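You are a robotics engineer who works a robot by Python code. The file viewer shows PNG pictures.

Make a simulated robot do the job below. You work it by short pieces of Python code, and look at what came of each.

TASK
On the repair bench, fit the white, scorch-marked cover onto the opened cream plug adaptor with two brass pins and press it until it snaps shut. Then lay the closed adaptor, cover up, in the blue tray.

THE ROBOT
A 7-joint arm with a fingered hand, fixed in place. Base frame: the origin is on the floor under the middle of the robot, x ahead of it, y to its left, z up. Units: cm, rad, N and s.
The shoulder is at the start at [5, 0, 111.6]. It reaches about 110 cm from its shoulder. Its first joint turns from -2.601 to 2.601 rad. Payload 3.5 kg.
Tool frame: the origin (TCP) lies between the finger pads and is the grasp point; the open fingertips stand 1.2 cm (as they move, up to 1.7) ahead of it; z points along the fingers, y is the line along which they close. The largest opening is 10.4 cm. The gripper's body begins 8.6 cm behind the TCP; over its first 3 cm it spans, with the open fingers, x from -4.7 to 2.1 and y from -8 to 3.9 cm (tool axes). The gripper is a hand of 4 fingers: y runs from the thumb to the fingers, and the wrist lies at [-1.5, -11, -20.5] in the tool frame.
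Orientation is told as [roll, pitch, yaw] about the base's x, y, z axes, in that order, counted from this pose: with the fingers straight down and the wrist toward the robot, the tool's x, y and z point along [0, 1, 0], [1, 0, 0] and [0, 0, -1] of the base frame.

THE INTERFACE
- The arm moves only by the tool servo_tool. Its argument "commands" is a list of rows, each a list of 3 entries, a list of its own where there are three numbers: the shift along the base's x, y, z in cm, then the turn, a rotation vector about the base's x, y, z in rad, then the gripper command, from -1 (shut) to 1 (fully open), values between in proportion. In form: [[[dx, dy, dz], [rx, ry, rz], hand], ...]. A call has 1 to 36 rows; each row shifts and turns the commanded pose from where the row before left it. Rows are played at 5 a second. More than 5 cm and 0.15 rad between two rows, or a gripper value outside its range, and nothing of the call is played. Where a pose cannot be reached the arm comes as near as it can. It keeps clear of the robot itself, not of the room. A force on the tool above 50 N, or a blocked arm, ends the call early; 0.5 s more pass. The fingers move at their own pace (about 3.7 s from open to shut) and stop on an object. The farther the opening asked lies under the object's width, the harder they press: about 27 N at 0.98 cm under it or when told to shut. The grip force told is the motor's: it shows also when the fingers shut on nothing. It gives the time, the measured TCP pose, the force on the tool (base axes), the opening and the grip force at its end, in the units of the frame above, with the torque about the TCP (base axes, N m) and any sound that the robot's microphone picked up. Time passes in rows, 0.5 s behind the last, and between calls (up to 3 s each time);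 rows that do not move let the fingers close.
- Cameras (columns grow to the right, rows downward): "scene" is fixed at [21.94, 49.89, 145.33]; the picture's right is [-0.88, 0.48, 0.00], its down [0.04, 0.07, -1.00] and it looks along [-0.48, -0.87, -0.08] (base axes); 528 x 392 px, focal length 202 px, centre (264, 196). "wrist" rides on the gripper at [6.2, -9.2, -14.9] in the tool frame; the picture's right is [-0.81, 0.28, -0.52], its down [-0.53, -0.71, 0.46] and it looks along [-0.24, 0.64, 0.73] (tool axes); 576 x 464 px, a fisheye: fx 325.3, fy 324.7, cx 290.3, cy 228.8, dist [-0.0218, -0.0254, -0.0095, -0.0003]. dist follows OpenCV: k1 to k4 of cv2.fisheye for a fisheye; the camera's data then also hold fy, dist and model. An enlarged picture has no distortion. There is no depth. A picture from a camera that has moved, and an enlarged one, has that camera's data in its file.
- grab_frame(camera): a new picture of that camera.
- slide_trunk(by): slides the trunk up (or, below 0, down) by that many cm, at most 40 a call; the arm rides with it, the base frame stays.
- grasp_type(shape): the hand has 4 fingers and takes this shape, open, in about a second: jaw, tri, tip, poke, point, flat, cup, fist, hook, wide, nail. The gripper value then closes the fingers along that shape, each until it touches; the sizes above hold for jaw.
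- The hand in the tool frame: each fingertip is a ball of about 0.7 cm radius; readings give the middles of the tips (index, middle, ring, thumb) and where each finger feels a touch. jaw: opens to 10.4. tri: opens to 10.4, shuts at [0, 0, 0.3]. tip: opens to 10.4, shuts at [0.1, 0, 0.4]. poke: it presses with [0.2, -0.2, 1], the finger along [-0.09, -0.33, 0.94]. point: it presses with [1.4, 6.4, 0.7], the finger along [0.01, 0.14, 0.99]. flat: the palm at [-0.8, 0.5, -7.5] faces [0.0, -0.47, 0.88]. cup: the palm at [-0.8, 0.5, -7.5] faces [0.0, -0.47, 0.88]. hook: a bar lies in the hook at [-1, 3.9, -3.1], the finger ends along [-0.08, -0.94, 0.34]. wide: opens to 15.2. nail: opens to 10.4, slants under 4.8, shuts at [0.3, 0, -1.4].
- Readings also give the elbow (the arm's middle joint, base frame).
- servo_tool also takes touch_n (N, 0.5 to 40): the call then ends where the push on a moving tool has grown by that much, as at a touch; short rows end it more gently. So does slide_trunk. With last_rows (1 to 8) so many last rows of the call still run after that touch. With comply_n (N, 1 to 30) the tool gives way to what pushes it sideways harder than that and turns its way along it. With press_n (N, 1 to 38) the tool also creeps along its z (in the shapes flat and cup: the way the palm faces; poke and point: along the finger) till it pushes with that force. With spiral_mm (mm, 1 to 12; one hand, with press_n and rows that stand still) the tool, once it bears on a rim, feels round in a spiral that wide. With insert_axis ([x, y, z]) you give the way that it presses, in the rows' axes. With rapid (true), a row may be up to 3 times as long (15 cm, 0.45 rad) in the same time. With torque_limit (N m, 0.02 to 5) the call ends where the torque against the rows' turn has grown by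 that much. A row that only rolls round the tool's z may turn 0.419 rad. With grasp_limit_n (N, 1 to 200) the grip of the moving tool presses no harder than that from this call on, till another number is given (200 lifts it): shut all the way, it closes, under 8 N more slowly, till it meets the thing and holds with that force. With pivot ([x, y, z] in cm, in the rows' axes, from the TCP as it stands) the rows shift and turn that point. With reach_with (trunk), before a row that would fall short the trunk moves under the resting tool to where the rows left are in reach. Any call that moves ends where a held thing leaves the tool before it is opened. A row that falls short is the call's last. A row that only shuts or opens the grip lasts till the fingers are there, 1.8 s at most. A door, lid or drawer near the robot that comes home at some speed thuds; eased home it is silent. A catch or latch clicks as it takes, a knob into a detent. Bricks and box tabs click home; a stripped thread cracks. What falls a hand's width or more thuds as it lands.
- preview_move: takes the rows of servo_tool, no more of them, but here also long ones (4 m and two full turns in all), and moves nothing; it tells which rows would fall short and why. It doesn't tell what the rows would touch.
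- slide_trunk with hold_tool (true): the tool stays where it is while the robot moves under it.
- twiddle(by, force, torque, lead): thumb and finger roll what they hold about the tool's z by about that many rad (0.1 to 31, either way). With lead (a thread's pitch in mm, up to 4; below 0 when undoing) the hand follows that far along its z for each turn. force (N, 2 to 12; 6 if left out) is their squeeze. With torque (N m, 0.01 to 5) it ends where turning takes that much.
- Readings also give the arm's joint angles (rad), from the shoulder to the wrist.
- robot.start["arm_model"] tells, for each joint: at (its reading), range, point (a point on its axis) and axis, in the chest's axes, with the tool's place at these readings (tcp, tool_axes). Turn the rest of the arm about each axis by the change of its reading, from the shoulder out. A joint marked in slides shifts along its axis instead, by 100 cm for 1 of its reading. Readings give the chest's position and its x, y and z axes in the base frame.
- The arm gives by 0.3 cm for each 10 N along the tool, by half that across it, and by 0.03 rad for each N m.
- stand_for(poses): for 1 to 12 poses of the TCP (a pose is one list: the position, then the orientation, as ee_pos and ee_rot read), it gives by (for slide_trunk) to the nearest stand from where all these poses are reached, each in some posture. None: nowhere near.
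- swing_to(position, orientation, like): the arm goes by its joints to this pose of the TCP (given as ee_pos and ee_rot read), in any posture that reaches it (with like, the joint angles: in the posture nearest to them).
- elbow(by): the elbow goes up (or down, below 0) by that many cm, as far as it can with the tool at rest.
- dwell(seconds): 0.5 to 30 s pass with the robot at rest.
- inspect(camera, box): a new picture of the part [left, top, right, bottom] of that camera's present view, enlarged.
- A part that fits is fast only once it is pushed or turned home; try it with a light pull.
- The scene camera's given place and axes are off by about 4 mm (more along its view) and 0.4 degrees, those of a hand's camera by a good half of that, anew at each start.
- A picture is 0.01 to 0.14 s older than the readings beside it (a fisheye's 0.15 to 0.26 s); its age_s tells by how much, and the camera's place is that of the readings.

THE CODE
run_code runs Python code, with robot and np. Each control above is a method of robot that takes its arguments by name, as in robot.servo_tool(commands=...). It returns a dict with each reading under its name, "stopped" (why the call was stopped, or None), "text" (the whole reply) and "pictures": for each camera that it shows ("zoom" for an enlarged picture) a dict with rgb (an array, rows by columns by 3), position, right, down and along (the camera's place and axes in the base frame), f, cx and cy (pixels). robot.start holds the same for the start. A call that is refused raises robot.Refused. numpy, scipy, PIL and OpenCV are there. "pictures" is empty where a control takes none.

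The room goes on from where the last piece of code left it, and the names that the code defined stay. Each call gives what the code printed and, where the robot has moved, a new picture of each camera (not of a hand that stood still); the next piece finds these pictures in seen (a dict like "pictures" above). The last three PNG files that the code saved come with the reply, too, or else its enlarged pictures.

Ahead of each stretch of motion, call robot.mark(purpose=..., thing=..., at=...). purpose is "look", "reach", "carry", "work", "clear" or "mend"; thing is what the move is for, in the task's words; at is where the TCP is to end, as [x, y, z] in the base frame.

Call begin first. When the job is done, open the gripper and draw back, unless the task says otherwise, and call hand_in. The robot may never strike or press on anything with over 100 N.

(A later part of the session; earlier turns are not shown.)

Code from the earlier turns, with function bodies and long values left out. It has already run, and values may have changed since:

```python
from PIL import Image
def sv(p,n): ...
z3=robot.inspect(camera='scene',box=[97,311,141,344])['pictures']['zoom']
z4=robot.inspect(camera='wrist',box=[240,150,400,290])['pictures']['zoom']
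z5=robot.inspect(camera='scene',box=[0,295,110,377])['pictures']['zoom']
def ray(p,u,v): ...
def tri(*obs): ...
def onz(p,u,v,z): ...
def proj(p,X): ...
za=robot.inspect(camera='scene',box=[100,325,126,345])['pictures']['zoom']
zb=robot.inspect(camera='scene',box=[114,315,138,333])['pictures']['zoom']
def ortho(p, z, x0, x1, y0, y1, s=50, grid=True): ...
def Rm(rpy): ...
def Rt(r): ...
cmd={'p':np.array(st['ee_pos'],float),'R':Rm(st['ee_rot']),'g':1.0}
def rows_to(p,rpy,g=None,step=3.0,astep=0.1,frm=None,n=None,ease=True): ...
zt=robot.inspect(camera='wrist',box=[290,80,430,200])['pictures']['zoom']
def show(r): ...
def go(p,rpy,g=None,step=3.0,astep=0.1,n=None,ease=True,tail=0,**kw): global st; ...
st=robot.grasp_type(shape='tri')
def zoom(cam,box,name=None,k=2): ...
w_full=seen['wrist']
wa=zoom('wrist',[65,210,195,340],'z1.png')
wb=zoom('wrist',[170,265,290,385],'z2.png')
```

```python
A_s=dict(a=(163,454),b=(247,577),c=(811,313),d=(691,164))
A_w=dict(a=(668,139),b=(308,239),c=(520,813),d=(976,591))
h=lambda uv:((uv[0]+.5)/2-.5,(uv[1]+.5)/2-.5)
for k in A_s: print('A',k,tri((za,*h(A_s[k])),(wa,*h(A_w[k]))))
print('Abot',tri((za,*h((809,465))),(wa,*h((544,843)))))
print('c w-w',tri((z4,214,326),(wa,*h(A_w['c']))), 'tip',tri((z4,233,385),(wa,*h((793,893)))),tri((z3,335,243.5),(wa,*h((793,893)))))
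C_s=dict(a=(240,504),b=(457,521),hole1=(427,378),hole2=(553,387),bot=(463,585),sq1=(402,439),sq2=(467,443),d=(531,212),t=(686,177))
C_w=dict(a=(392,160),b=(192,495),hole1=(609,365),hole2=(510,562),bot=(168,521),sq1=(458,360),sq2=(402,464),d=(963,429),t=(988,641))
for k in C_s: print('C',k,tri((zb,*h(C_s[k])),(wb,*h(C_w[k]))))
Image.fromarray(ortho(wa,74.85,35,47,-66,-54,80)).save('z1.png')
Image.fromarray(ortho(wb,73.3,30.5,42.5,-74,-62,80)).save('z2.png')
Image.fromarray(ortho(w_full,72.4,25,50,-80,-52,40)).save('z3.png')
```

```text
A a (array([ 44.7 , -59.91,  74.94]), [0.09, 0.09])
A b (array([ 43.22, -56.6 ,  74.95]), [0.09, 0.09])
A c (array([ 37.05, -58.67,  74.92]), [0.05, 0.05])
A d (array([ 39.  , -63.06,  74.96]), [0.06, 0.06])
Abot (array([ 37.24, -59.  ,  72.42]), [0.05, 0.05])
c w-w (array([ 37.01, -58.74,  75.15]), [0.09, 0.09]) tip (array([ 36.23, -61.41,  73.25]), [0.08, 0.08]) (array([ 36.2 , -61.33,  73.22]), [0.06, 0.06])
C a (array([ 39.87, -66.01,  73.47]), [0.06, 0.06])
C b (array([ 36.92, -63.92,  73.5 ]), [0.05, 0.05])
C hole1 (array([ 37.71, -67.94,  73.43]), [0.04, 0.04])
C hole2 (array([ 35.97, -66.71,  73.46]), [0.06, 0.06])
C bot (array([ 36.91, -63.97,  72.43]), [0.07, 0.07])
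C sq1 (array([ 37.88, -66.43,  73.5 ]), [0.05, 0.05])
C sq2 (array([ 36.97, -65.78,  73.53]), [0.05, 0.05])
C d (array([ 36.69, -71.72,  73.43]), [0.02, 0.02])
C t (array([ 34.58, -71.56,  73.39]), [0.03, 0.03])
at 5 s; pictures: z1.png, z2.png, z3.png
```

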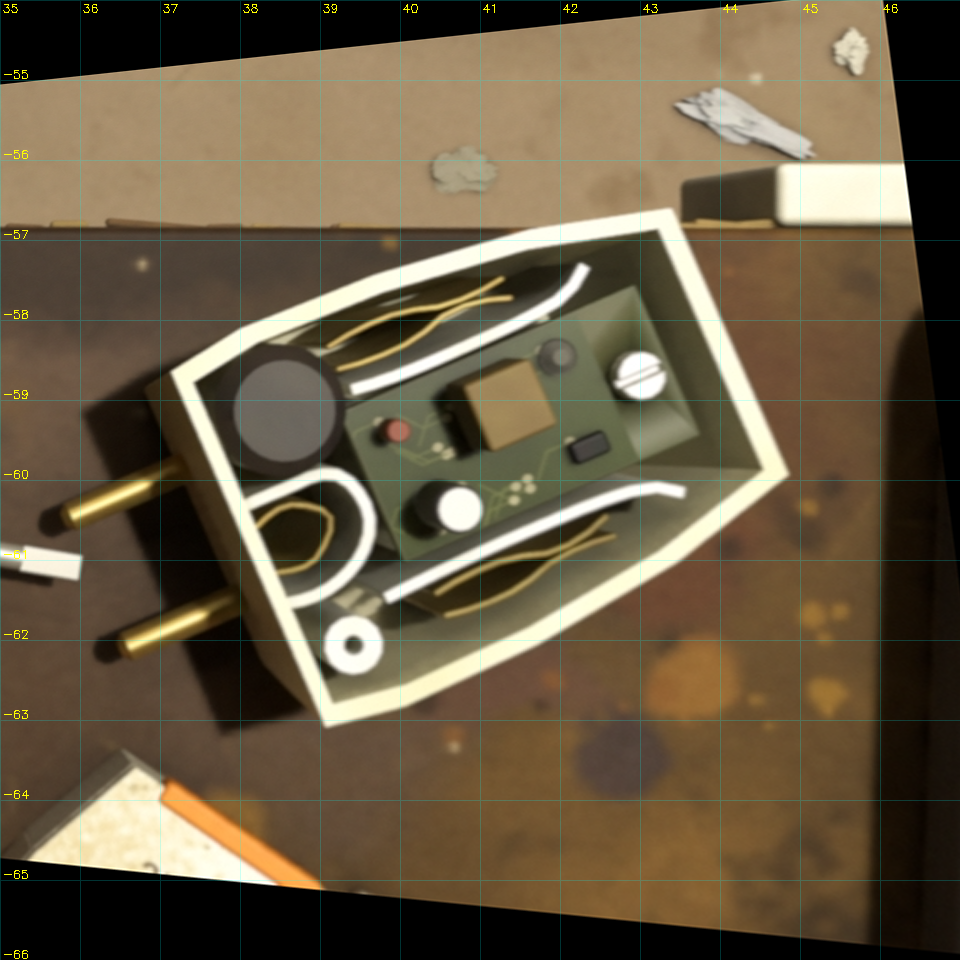

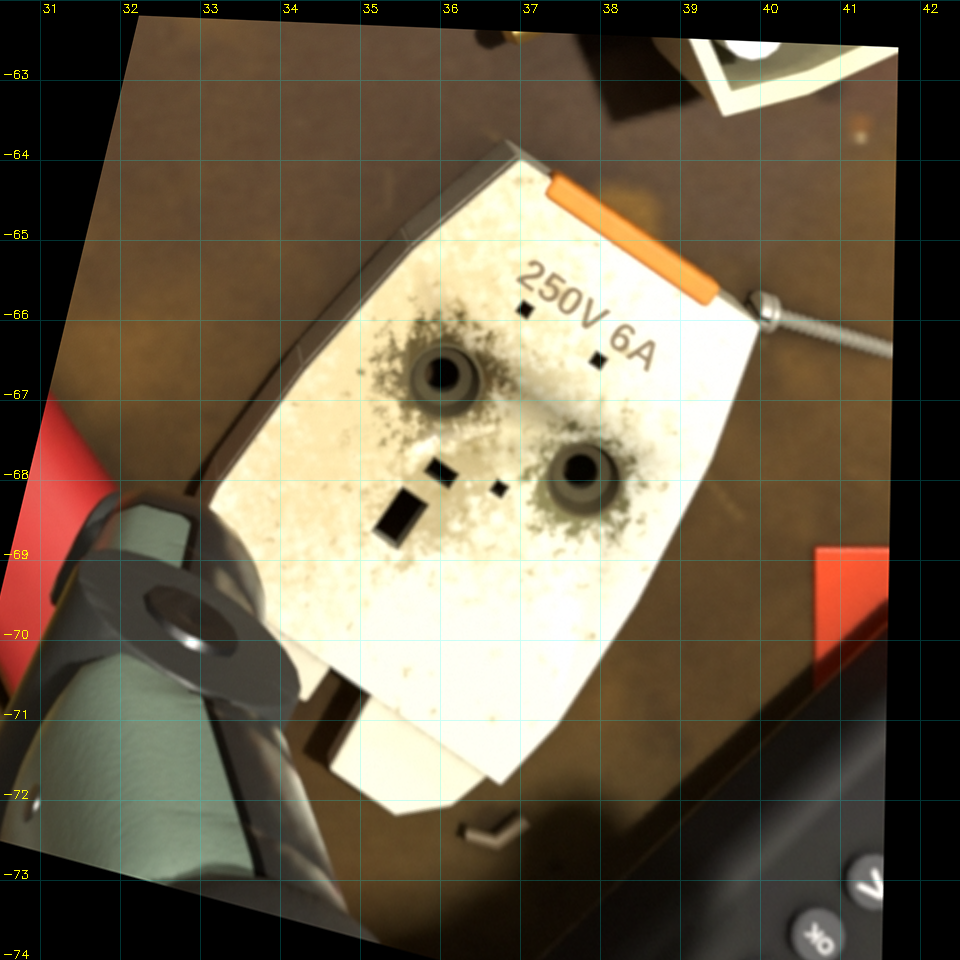

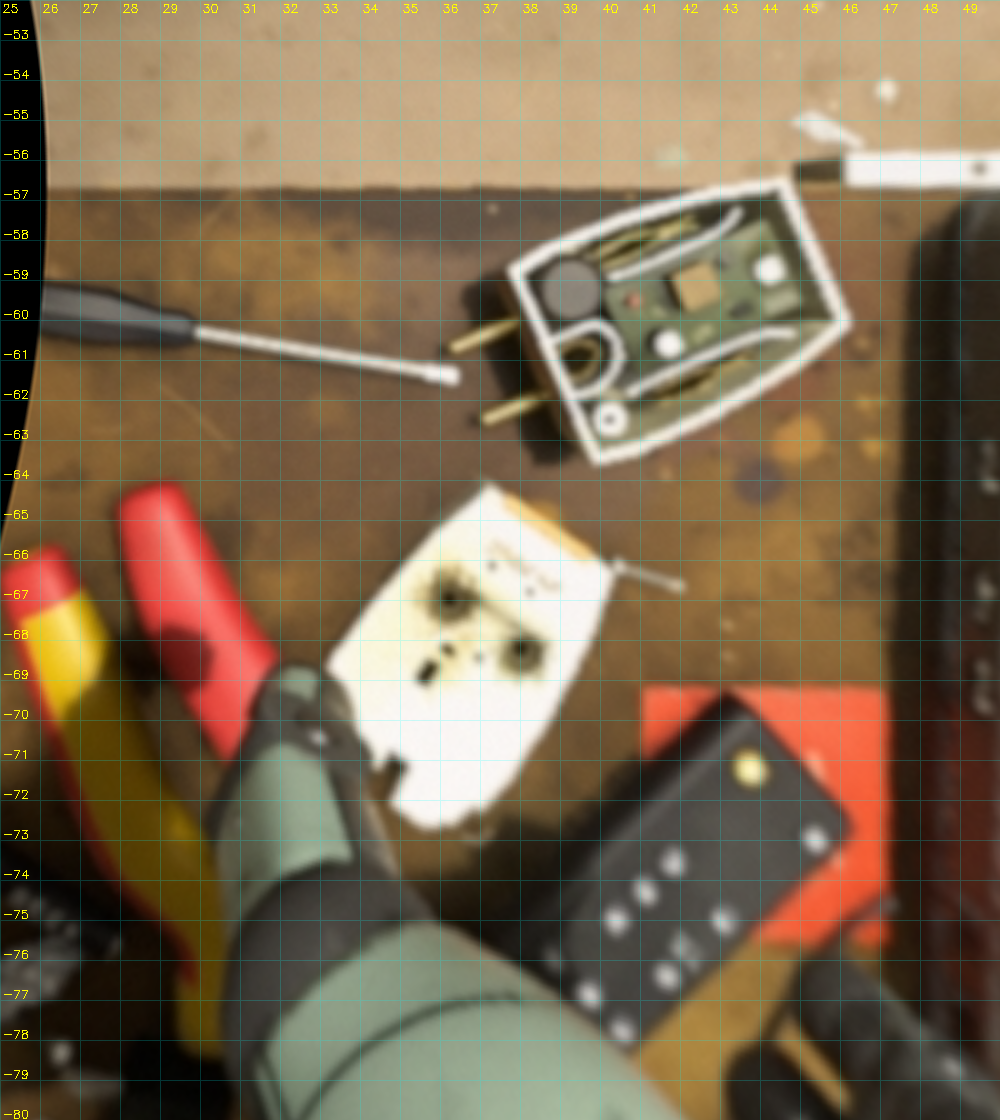

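```python
Aw={k:onz(wa,*h(v),74.95) for k,v in A_w.items()}
nA=(Aw['a']+Aw['b'])/2; wA=(Aw['c']+Aw['d'])/2
hA=np.arctan2(*(nA-wA)[[1,0]]); print('A',nA,wA,np.linalg.norm(nA-wA),np.degrees(hA),np.linalg.norm(Aw['a']-Aw['b']),np.linalg.norm(Aw['c']-Aw['d']))
print(np.degrees(np.arctan2(*(Aw['a']-Aw['b'])[[1,0]])),np.degrees(np.arctan2(*(Aw['d']-Aw['c'])[[1,0]])))
L=np.linalg.norm(nA-wA); wn=np.linalg.norm(Aw['a']-Aw['b'])/2; ww=np.linalg.norm(Aw['c']-Aw['d'])/2
loc=dict(a=(L,-wn),b=(L,wn),c=(0,ww),d=(0,-ww))
Cw={k:onz(wb,*h(v),73.48) for k,v in C_w.items()}
def fit2(P,Q):
    P=np.array(P,float);Q=np.array(Q,float)[:,:2];p=P-P.mean(0);q=Q-Q.mean(0)
    th=np.arctan2((p[:,0]*q[:,1]-p[:,1]*q[:,0]).sum(),(p*q).sum());R=np.array([[np.cos(th),-np.sin(th)],[np.sin(th),np.cos(th)]])
    t=Q.mean(0)-R@P.mean(0); return th,t,(P@R.T+t-Q).round(3)
hC,wC,res=fit2([loc[k] for k in 'abd'],[Cw[k] for k in 'abd']); print(np.degrees(hC),wC,res)
def R2(t): return np.array([[np.cos(t),-np.sin(t)],[np.sin(t),np.cos(t)]])
Cloc={k:R2(-hC)@(v[:2]-wC) for k,v in Cw.items()}; print({k:v.round(2) for k,v in Cloc.items()})
G=wC+R2(hC)@[2.85,0]; yawC=hC-np.pi/2; print(G,yawC)
def sync(): cmd.update(p=np.array(st['ee_pos'],float),R=Rm(st['ee_rot']))
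sync()
robot.mark(purpose='reach',thing='white, scorch-marked cover',at=[G[0],G[1],73.6])
go([G[0],G[1],75.2],[0,0,yawC],0.19,step=1.2)
s1=zoom('scene',[100,300,144,344],'z1.png'); wc=zoom('wrist',[210,220,350,360],'z2.png')
```

```text
A [ 44.05649403 -58.26593023  74.95      ] [ 38.07983219 -60.86569351  74.95      ] 6.517611205834084 23.508358078231783 3.636389136095434 4.8137440617174585
-66.1679544438731 -65.9418949013518
55.05421691529657 [ 34.72385426 -70.31519595] [[ 0.019  0.005]
 [-0.012 -0.003]
 [-0.007 -0.001]]
{'a': array([ 6.5 , -1.81]), 'b': array([6.53, 1.81]), 'hole1': array([ 3.69, -1.11]), 'hole2': array([3.71, 1.  ]), 'bot': array([6.59, 2.1 ]), 'sq1': array([ 5.02, -0.41]), 'sq2': array([5.02, 0.69]), 'd': array([ 0.01, -2.41]), 't': array([-1.05, -0.58])}
[ 36.35633724 -67.97906682] -0.6099189745158153
t: 6.4
ee_pos: [36.39, -67.95, 75.49]
ee_rot: [-0.003, 0.004, -0.607]
ft_force: [-0.4, -0.5, 0.0]
wrist_torque: [-0.03, 0.04, -0.01]
grip_width: 6.16
finger_force: 0.0
shape: tri
fingertips: [[0.89, 3.78, 0.44], [-0.91, 3.77, 0.35], [-2.45, -0.71, -5.53], [-0.07, -3.8, 0.33]]
joint angles: [1.239, 1.34, 0.14, 0.143, 0.483, -0.857, -0.864]
elbow: [23.52, -53.54, 98.02]
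joints allow a turn about the tool's z of: [3.316, -2.269]
trunk travel left (down, up): [-60.1, 10.9]
chest position: [-0.06, -0.03, 111.52]
chest axes: [[1.0, 0.0, 0.0008], [0.0, 1.0, 0.0006], [-0.0008, -0.0006, 1.0]]
at 6 s; pictures: scene, wrist, z1.png, z2.png
```

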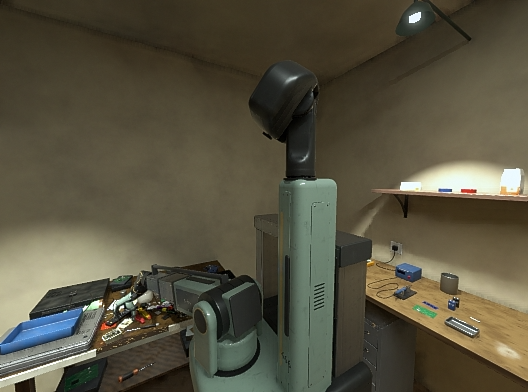

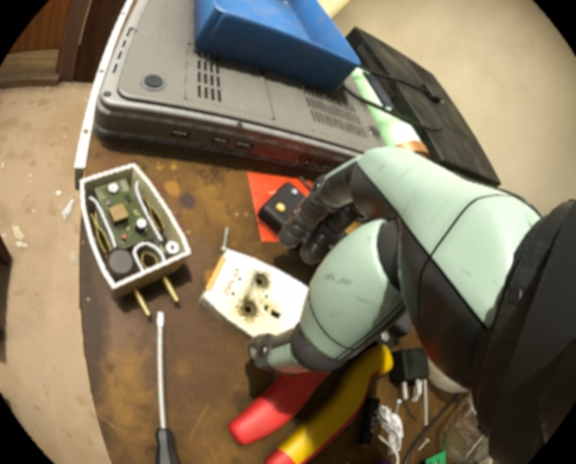

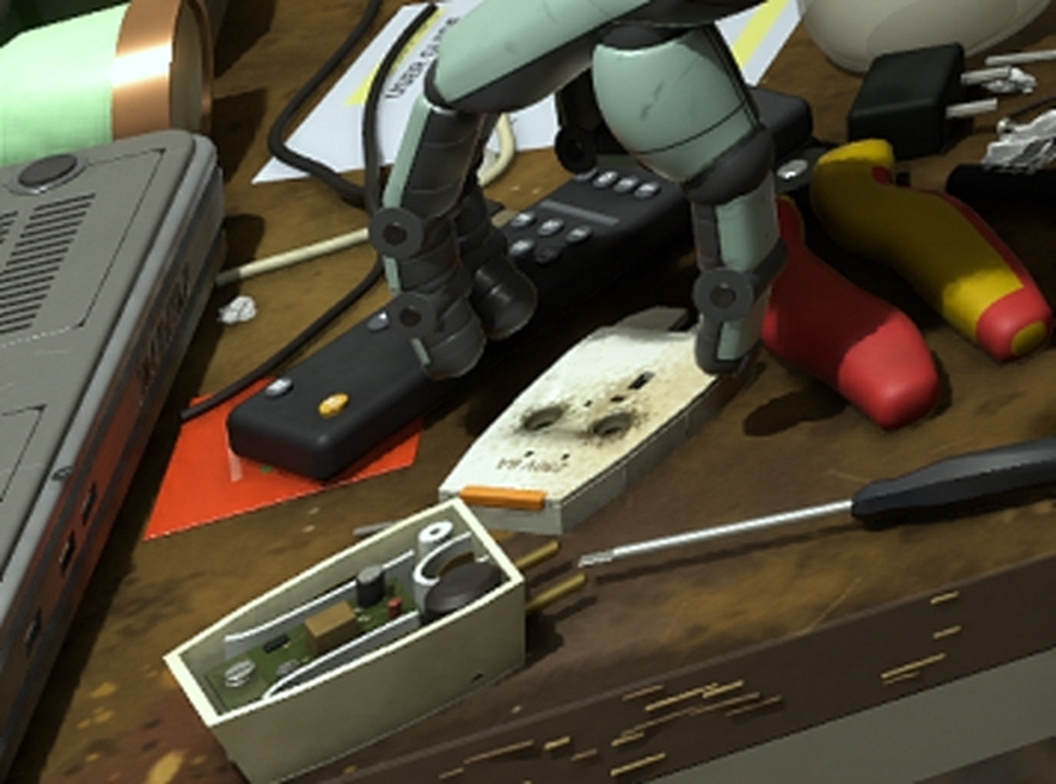

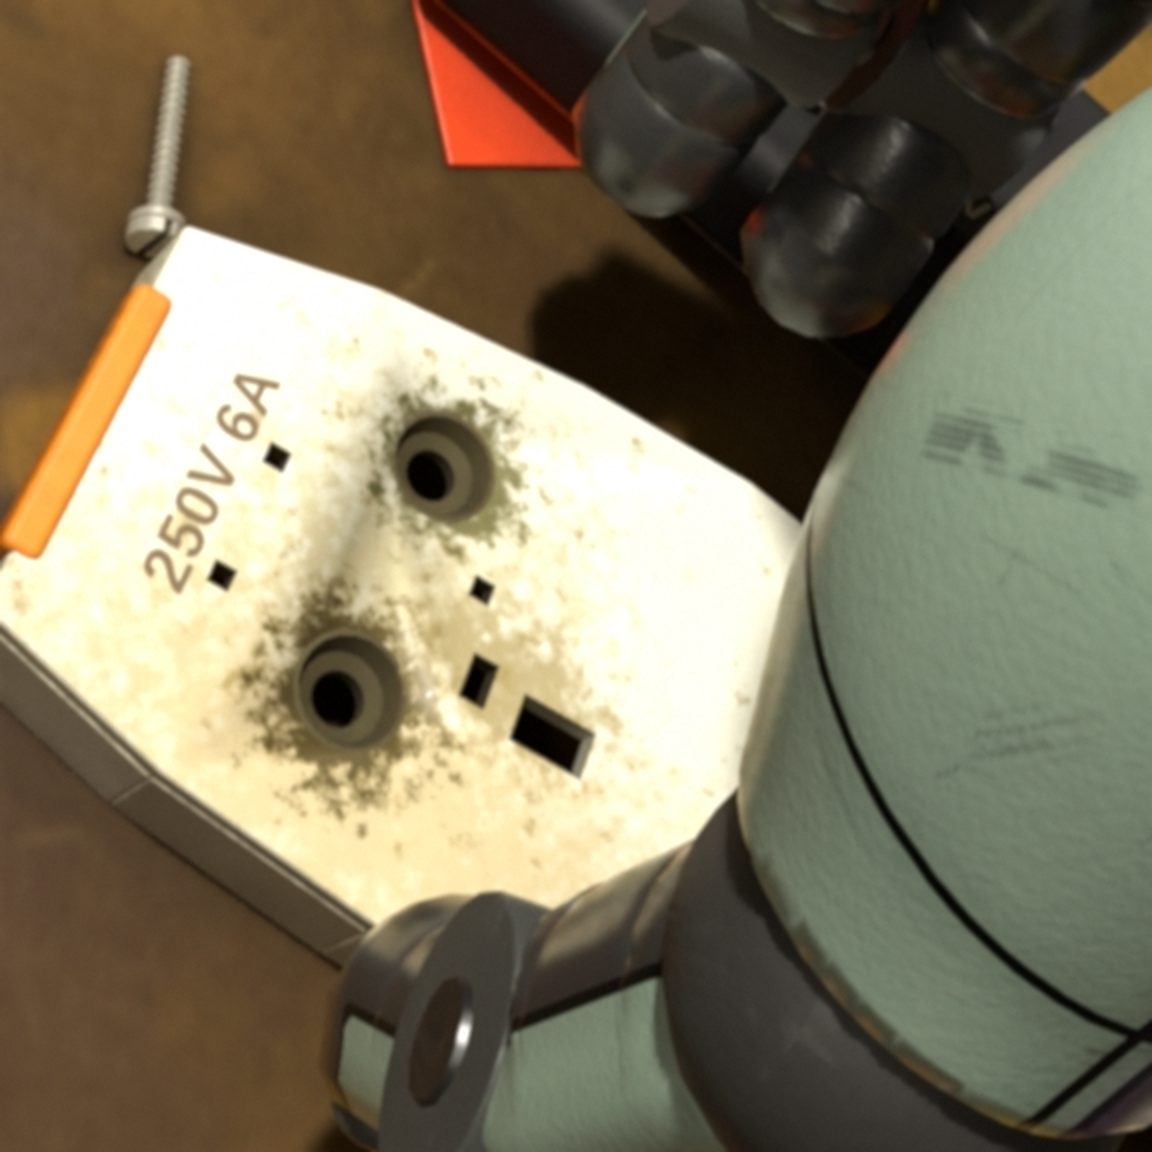

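```python
for k,v in dict(a=(186,226),sq1=(276,457),sq2=(221,575),hole1=(444,467),hole2=(351,690)).items():
    print(k,onz(wc,*h(v),73.48).round(2),Cw[k].round(2),tri((wc,*h(v)),(wb,*h(C_w[k]))))
wa2=zoom('wrist',[65,155,215,305])
print(robot.dwell(seconds=0.5)['ee_pos']) if False else None
sync()
go([G[0],G[1],73.2],[0,0,yawC],0.19,n=12,ease=False,touch_n=3)
s1=zoom('scene',[100,300,144,344],'z1.png'); wd=zoom('wrist',[200,200,350,350],'z2.png')
```

```text
a [ 39.84 -65.77  73.48] [ 39.93 -66.02  73.48] (array([ 40.41, -66.46,  72.11]), [0.05, 0.05])
sq1 [ 37.87 -66.19  73.48] [ 37.93 -66.44  73.48] (array([ 38.32, -66.97,  71.97]), [0.03, 0.03])
sq2 [ 36.97 -65.57  73.48] [ 37.03 -65.8   73.48] (array([ 37.38, -66.32,  71.89]), [0.03, 0.03])
hole1 [ 37.69 -67.65  73.48] [ 37.74 -67.93  73.48] (array([ 38.11, -68.53,  72.02]), [0.04, 0.04])
hole2 [ 36.   -66.46  73.48] [ 36.03 -66.7   73.48] (array([ 36.3 , -67.28,  71.92]), [0.03, 0.03])
t: 9.1
ee_pos: [36.38, -68.15, 73.56]
ee_rot: [-0.002, -0.005, -0.614]
ft_force: [0.2, 0.4, 0.8]
wrist_torque: [0.0, 0.0, 0.01]
grip_width: 6.23
finger_force: 0.0
shape: tri
fingertips: [[0.89, 3.78, 0.44], [-0.77, 3.8, 0.38], [-2.5, -0.7, -5.47], [0.04, -3.9, 0.29]]
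touch: [-, [-0.9, 5.41, -0.02], -, -]
joint angles: [1.241, 1.314, 0.141, 0.147, 0.501, -0.827, -0.88]
elbow: [23.3, -53.62, 96.79]
joints allow a turn about the tool's z of: [3.491, -2.094]
trunk travel left (down, up): [-60.1, 10.9]
chest position: [-0.06, -0.02, 111.52]
chest axes: [[1.0, 0.0, 0.0008], [0.0, 1.0, 0.0005], [-0.0008, -0.0005, 1.0]]
stopped in row 11: the force on the tool changed by as much as was asked; the commanded pose now lies on the row's line, as far along as the tool got
at 9 s; pictures: scene, wrist, z1.png, z2.png
```

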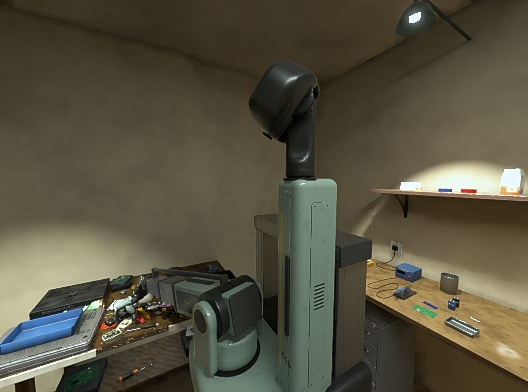

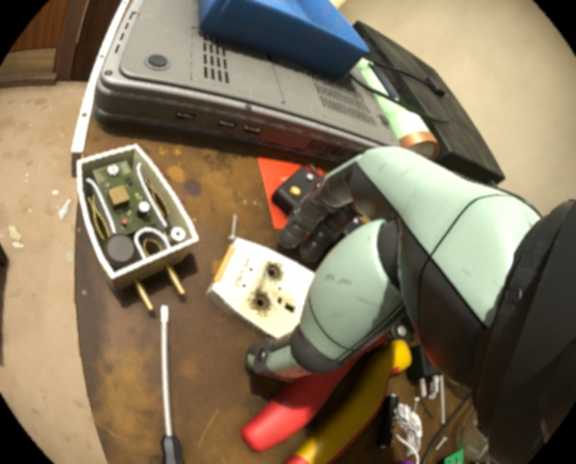

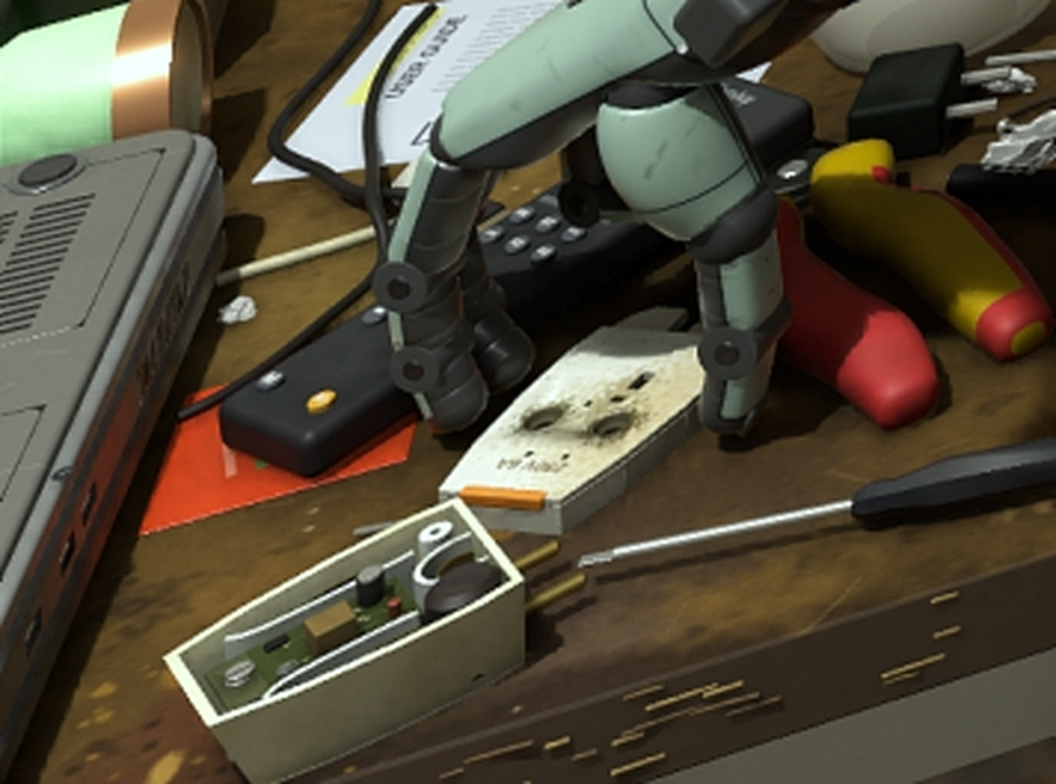

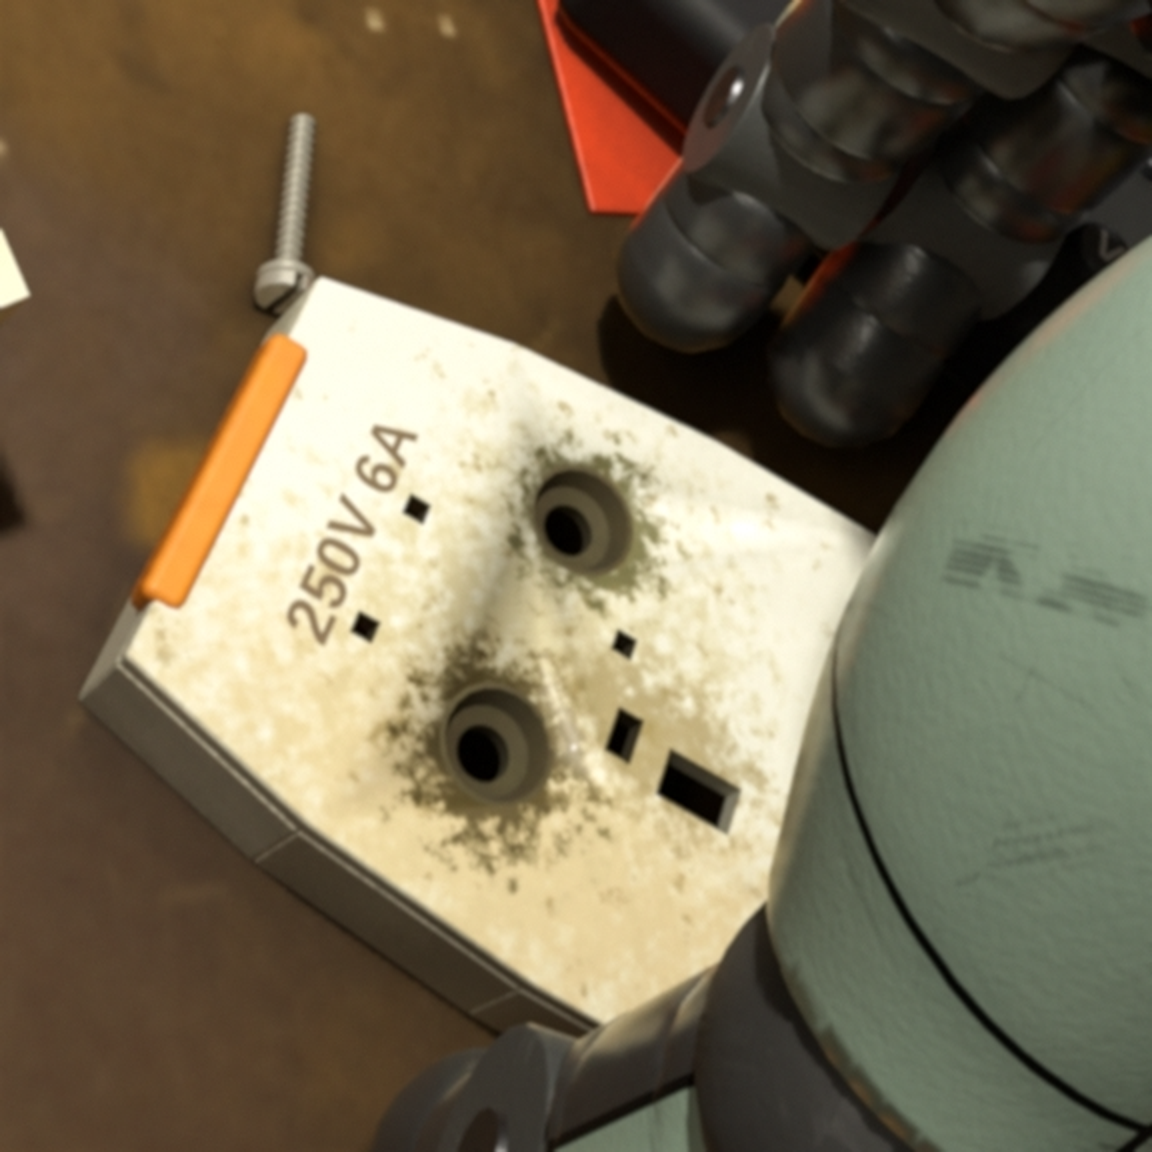

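```python
print('index',tri((s1,*h((459,404))),(wd,*h((692,277)))),'middle',tri((s1,*h((505,362))),(wd,*h((848,370)))))
print('hole1',tri((s1,*h((544,419))),(wd,*h((584,521)))),'a',tri((s1,*h((440,490))),(wd,*h((320,277)))),'bot',tri((s1,*h((563,533))),(wd,*h((80,696)))))
T=np.array(st['fingertips'])@Rt(st).T+st['ee_pos']; print(T.round(2)); print(proj(s1,T)*2, proj(wd,T)*2)
s2=zoom('scene',[112,314,138,334],'z1.png')
```

```text
index (array([ 39.78, -69.44,  73.7 ]), [0.01, 0.01]) middle (array([ 38.87, -70.87,  73.71]), [0.01, 0.01])
hole1 (array([ 37.66, -67.88,  73.5 ]), [0.02, 0.02]) a (array([ 39.81, -65.97,  73.5 ]), [0.03, 0.03]) bot (array([ 36.88, -63.92,  72.53]), [0.04, 0.04])
[[ 39.98 -69.6   73.14]
 [ 39.04 -70.97  73.2 ]
 [ 34.35 -69.77  79.03]
 [ 33.22 -65.87  73.25]]
[[451.19020431 420.88559261]
 [498.34823301 377.78632149]
 [678.88401135 157.33957924]
 [724.9410217  416.91392028]] [[ 667.91784979  285.31568156]
 [ 819.53455661  376.22682788]
 [1386.32142719  688.07416052]
 [ 462.75107741 1158.65120431]]
at 9 s; pictures: z1.png
```

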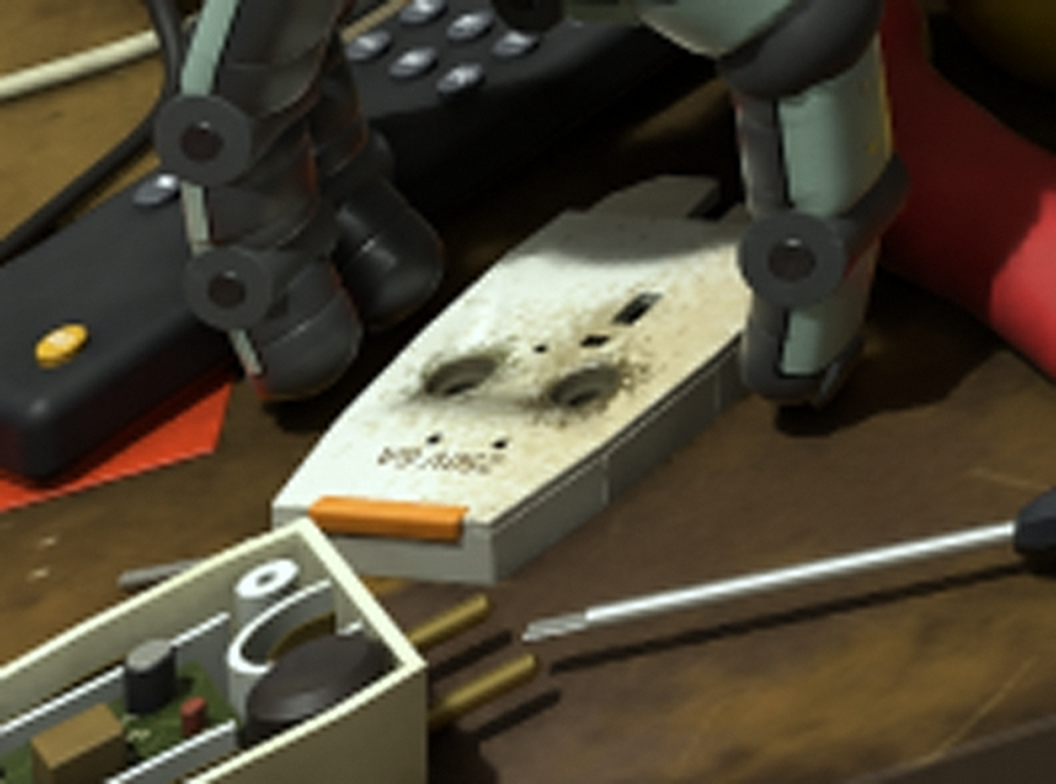

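```python
rows=[[[-0.04,0.03,0],[0,0,0],0.10],[[-0.04,0.03,-0.05],[0,0,0],0.10]]+[[[0,0,-0.1],[0,0,0],0.10]]*8
st=robot.servo_tool(commands=rows,touch_n=3); print(st['text']); cmd['g']=0.10; sync()
s2=zoom('scene',[112,314,138,334],'z1.png'); wd=zoom('wrist',[200,200,350,350],'z2.png')
```

```text
t: 11.7
ee_pos: [36.25, -68.07, 73.12]
ee_rot: [-0.002, -0.001, -0.613]
ft_force: [0.6, -0.1, 0.3]
wrist_torque: [-0.01, -0.05, -0.02]
grip_width: 5.84
finger_force: 0.1
shape: tri
fingertips: [[0.89, 3.58, 0.39], [-0.87, 3.5, 0.39], [-2.5, -0.7, -5.47], [0.03, -3.7, 0.25]]
touch: [-, -, -, [0.24, -4.18, 1.24]]
joint angles: [1.243, 1.309, 0.141, 0.145, 0.501, -0.824, -0.883]
elbow: [23.28, -53.36, 96.61]
joints allow a turn about the tool's z of: [3.491, -2.094]
trunk travel left (down, up): [-60.1, 10.9]
chest position: [-0.06, -0.03, 111.52]
chest axes: [[1.0, 0.0, 0.0008], [0.0, 1.0, 0.0005], [-0.0008, -0.0005, 1.0]]
stopped in row 9: the force on the tool changed by as much as was asked; the commanded pose now lies on the row's line, as far along as the tool got
at 12 s; pictures: scene, wrist, z1.png, z2.png
```

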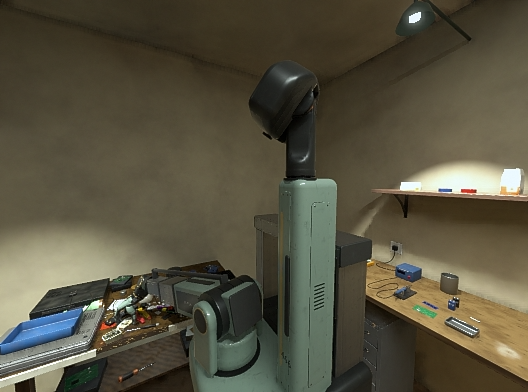

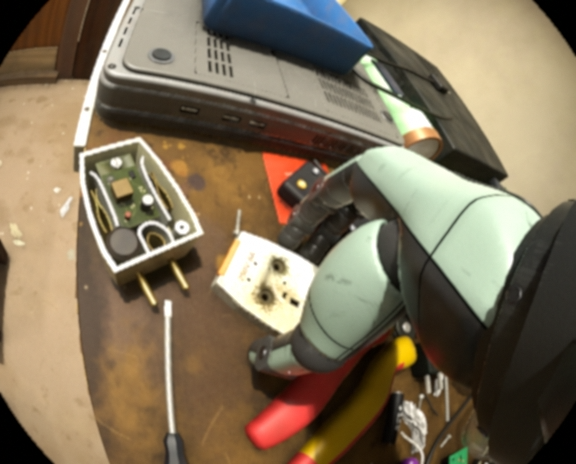

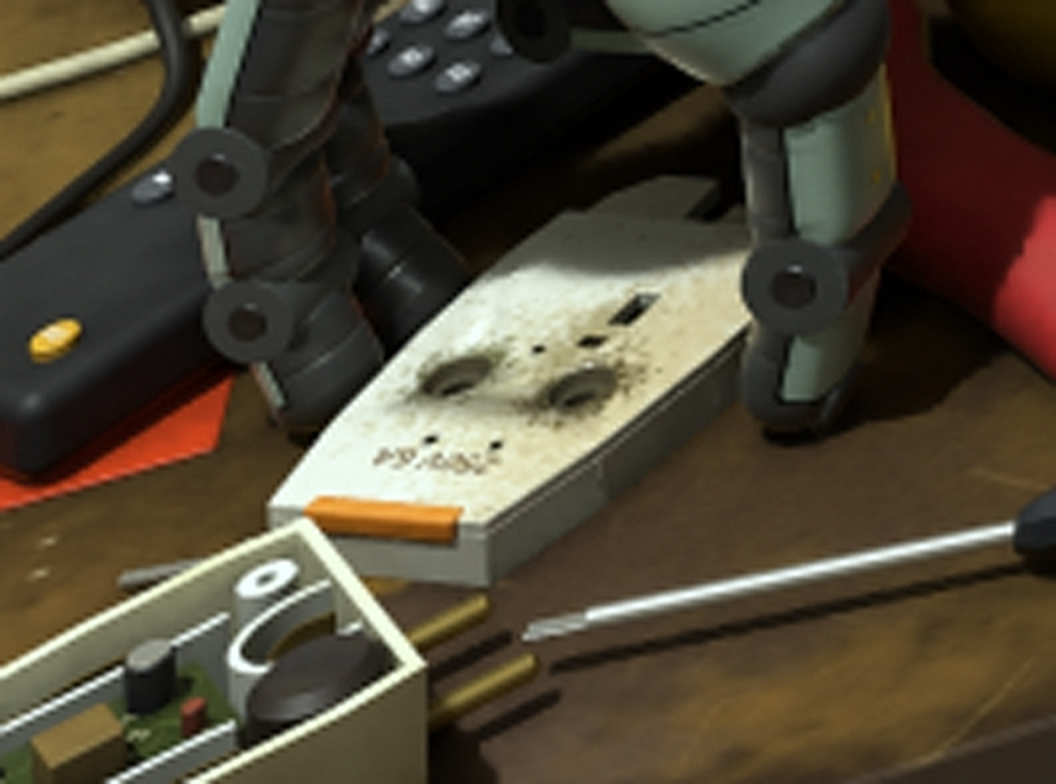

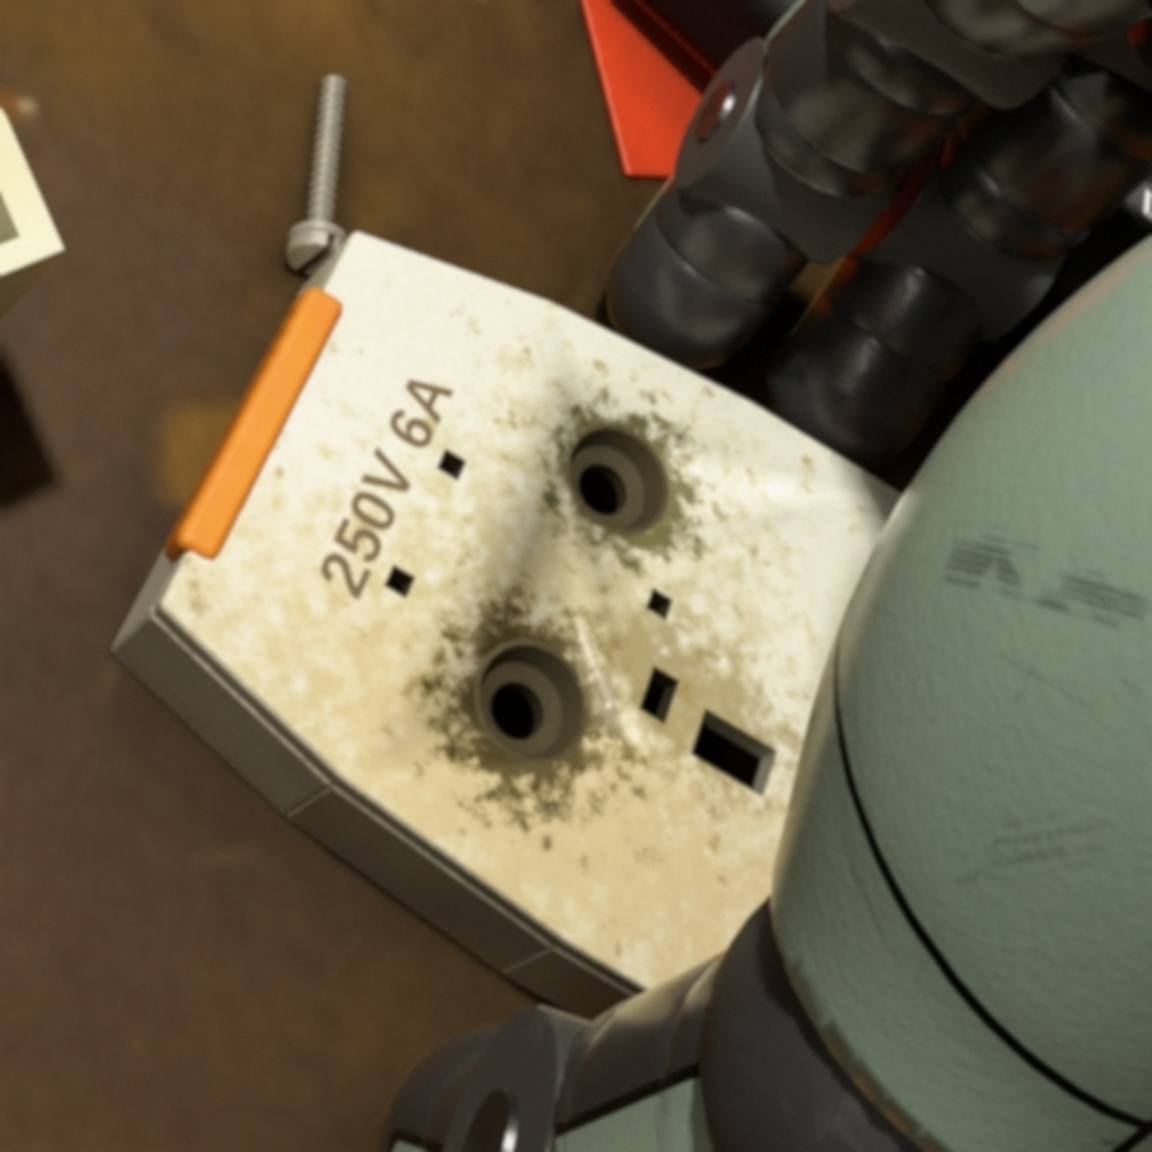

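```python
st=robot.servo_tool(commands=[[[0,0,0.03],[0,0,0],-0.05]]+[[[0,0,0],[0,0,0],-1]]*3,grasp_limit_n=15); print(st['text']); cmd['g']=-1; sync()
s2=zoom('scene',[112,314,138,334],'z1.png'); wd=zoom('wrist',[200,200,350,350],'z2.png'); st_g=st
```

```text
t: 13.2
ee_pos: [36.25, -68.1, 73.14]
ee_rot: [-0.002, -0.002, -0.613]
ft_force: [0.8, -0.5, 0.6]
mean force: [0.0, -0.03, 0.34]
wrist_torque: [0.01, 0.01, 0.0]
grip_width: 4.41
finger_force: 15.3
shape: tri
fingertips: [[0.87, 3.06, 0.37], [-0.96, 3.07, 0.41], [-2.57, -0.45, -6.41], [-0.04, -2.95, 0.3]]
touch: [[0.75, 2.46, 0.38], [-0.81, 2.56, 0.39], -, [0.07, -2.42, 0.34]]
joint angles: [1.243, 1.309, 0.141, 0.145, 0.503, -0.824, -0.883]
elbow: [23.28, -53.36, 96.61]
joints allow a turn about the tool's z of: [3.491, -2.094]
trunk travel left (down, up): [-60.1, 10.9]
chest position: [-0.06, -0.03, 111.52]
chest axes: [[1.0, 0.0, 0.0008], [0.0, 1.0, 0.0006], [-0.0008, -0.0006, 1.0]]
at 13 s; pictures: scene, wrist, z1.png, z2.png
```

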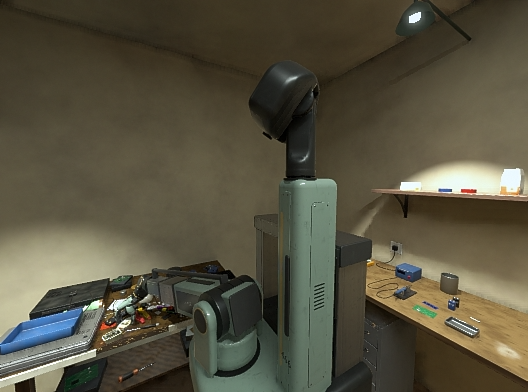

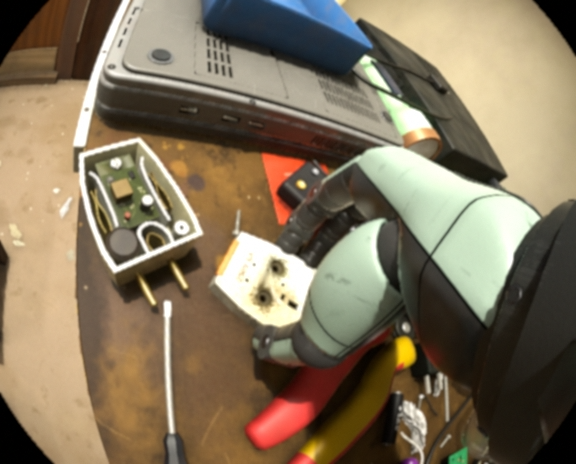

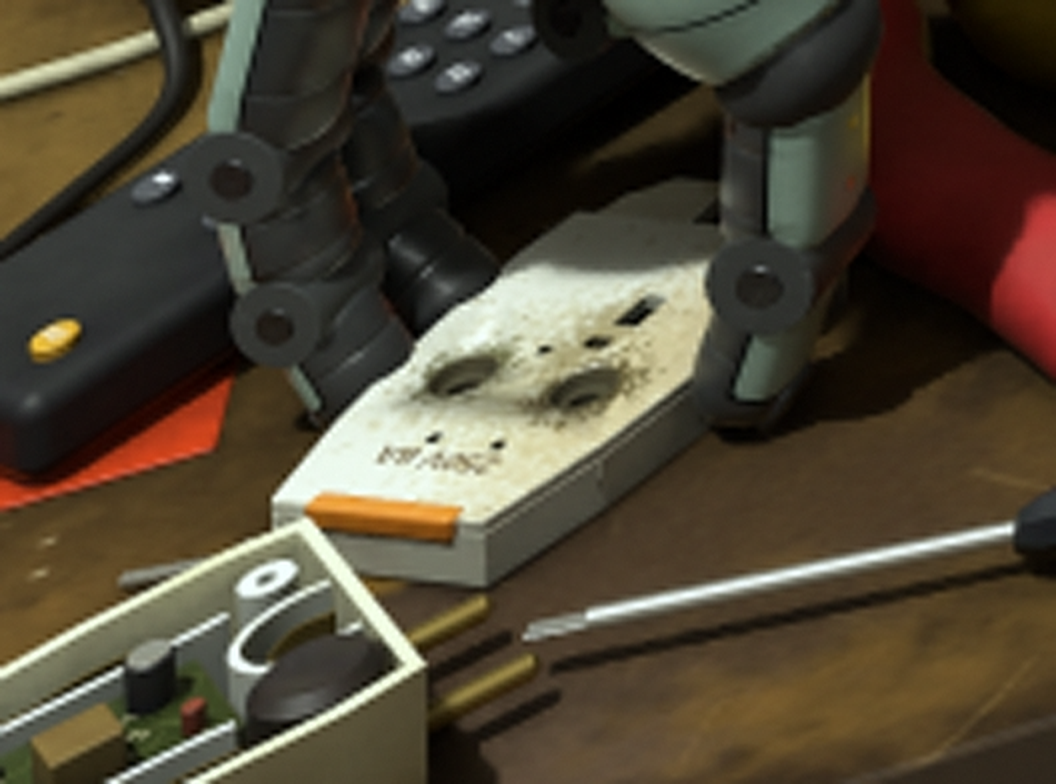

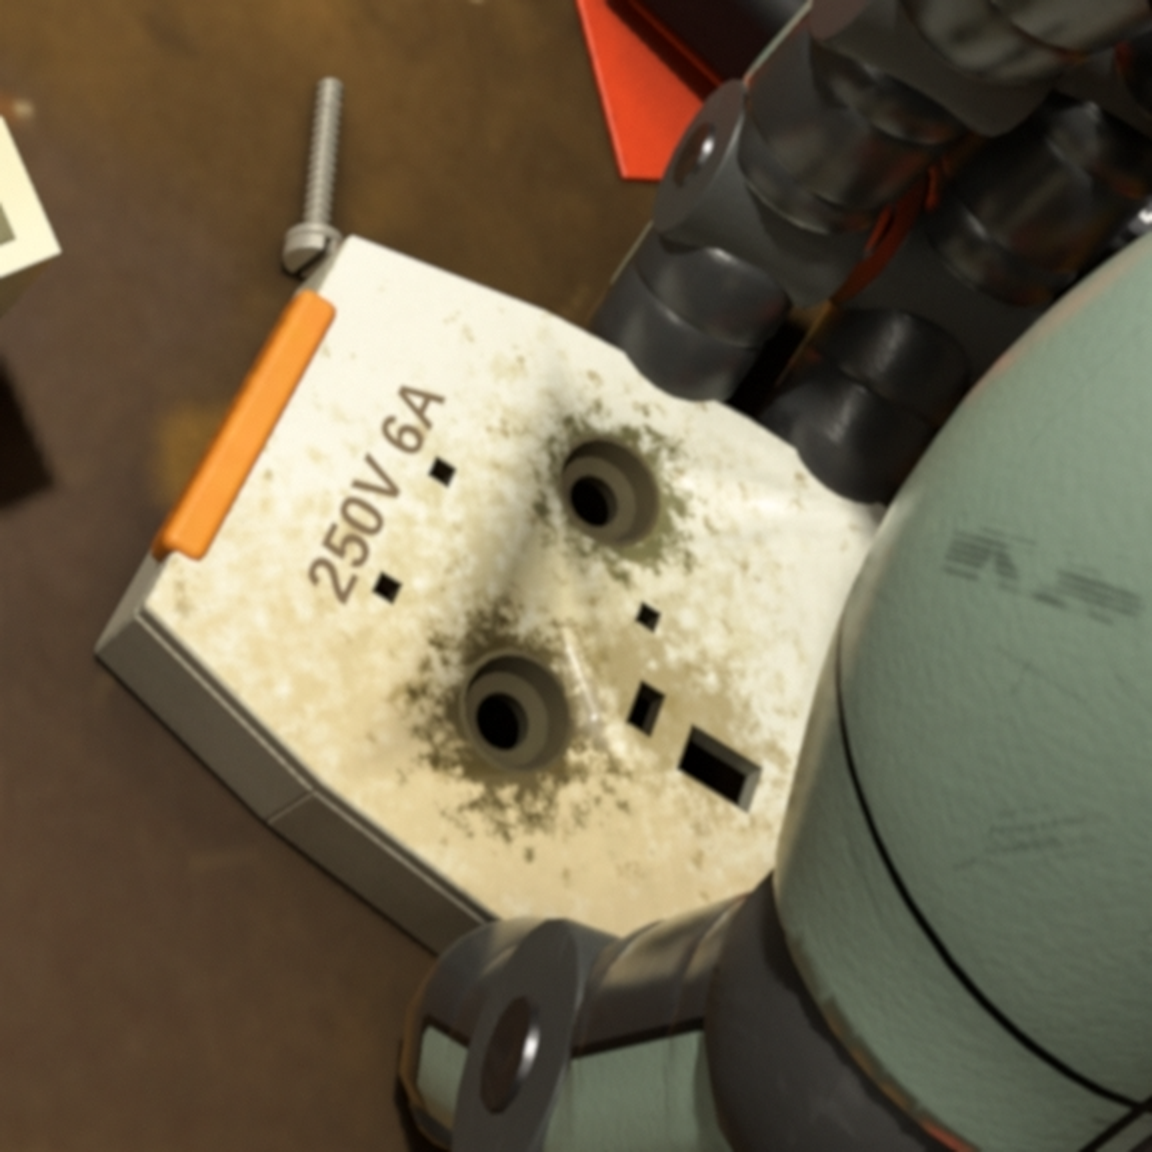

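```python
we=zoom('wrist',[65,130,225,290],'z1.png')
pts=dict(a=(349,236),b=(141,606),sq1=(442,471),sq2=(386,587),hole1=(609,491),hole2=(515,711))
th,t,res=fit2([Cloc[k] for k in pts],[onz(wd,*h(v),73.5) for v in pts.values()]); print(np.degrees(th),t,res)
print(proj(we,[Aw[k] for k in 'abcd'])*2)
```

```text
53.47871288047979 [ 34.56296586 -70.05514509] [[ 0.005  0.   ]
 [ 0.006  0.008]
 [ 0.001  0.015]
 [-0.     0.011]
 [-0.003 -0.015]
 [-0.009 -0.019]]
[[ 634.15687181  177.78947215]
 [ 176.56478305  232.13517039]
 [ 485.06265104  957.21409258]
 [1040.57334582  726.15288297]]
at 13 s; pictures: z1.png
```

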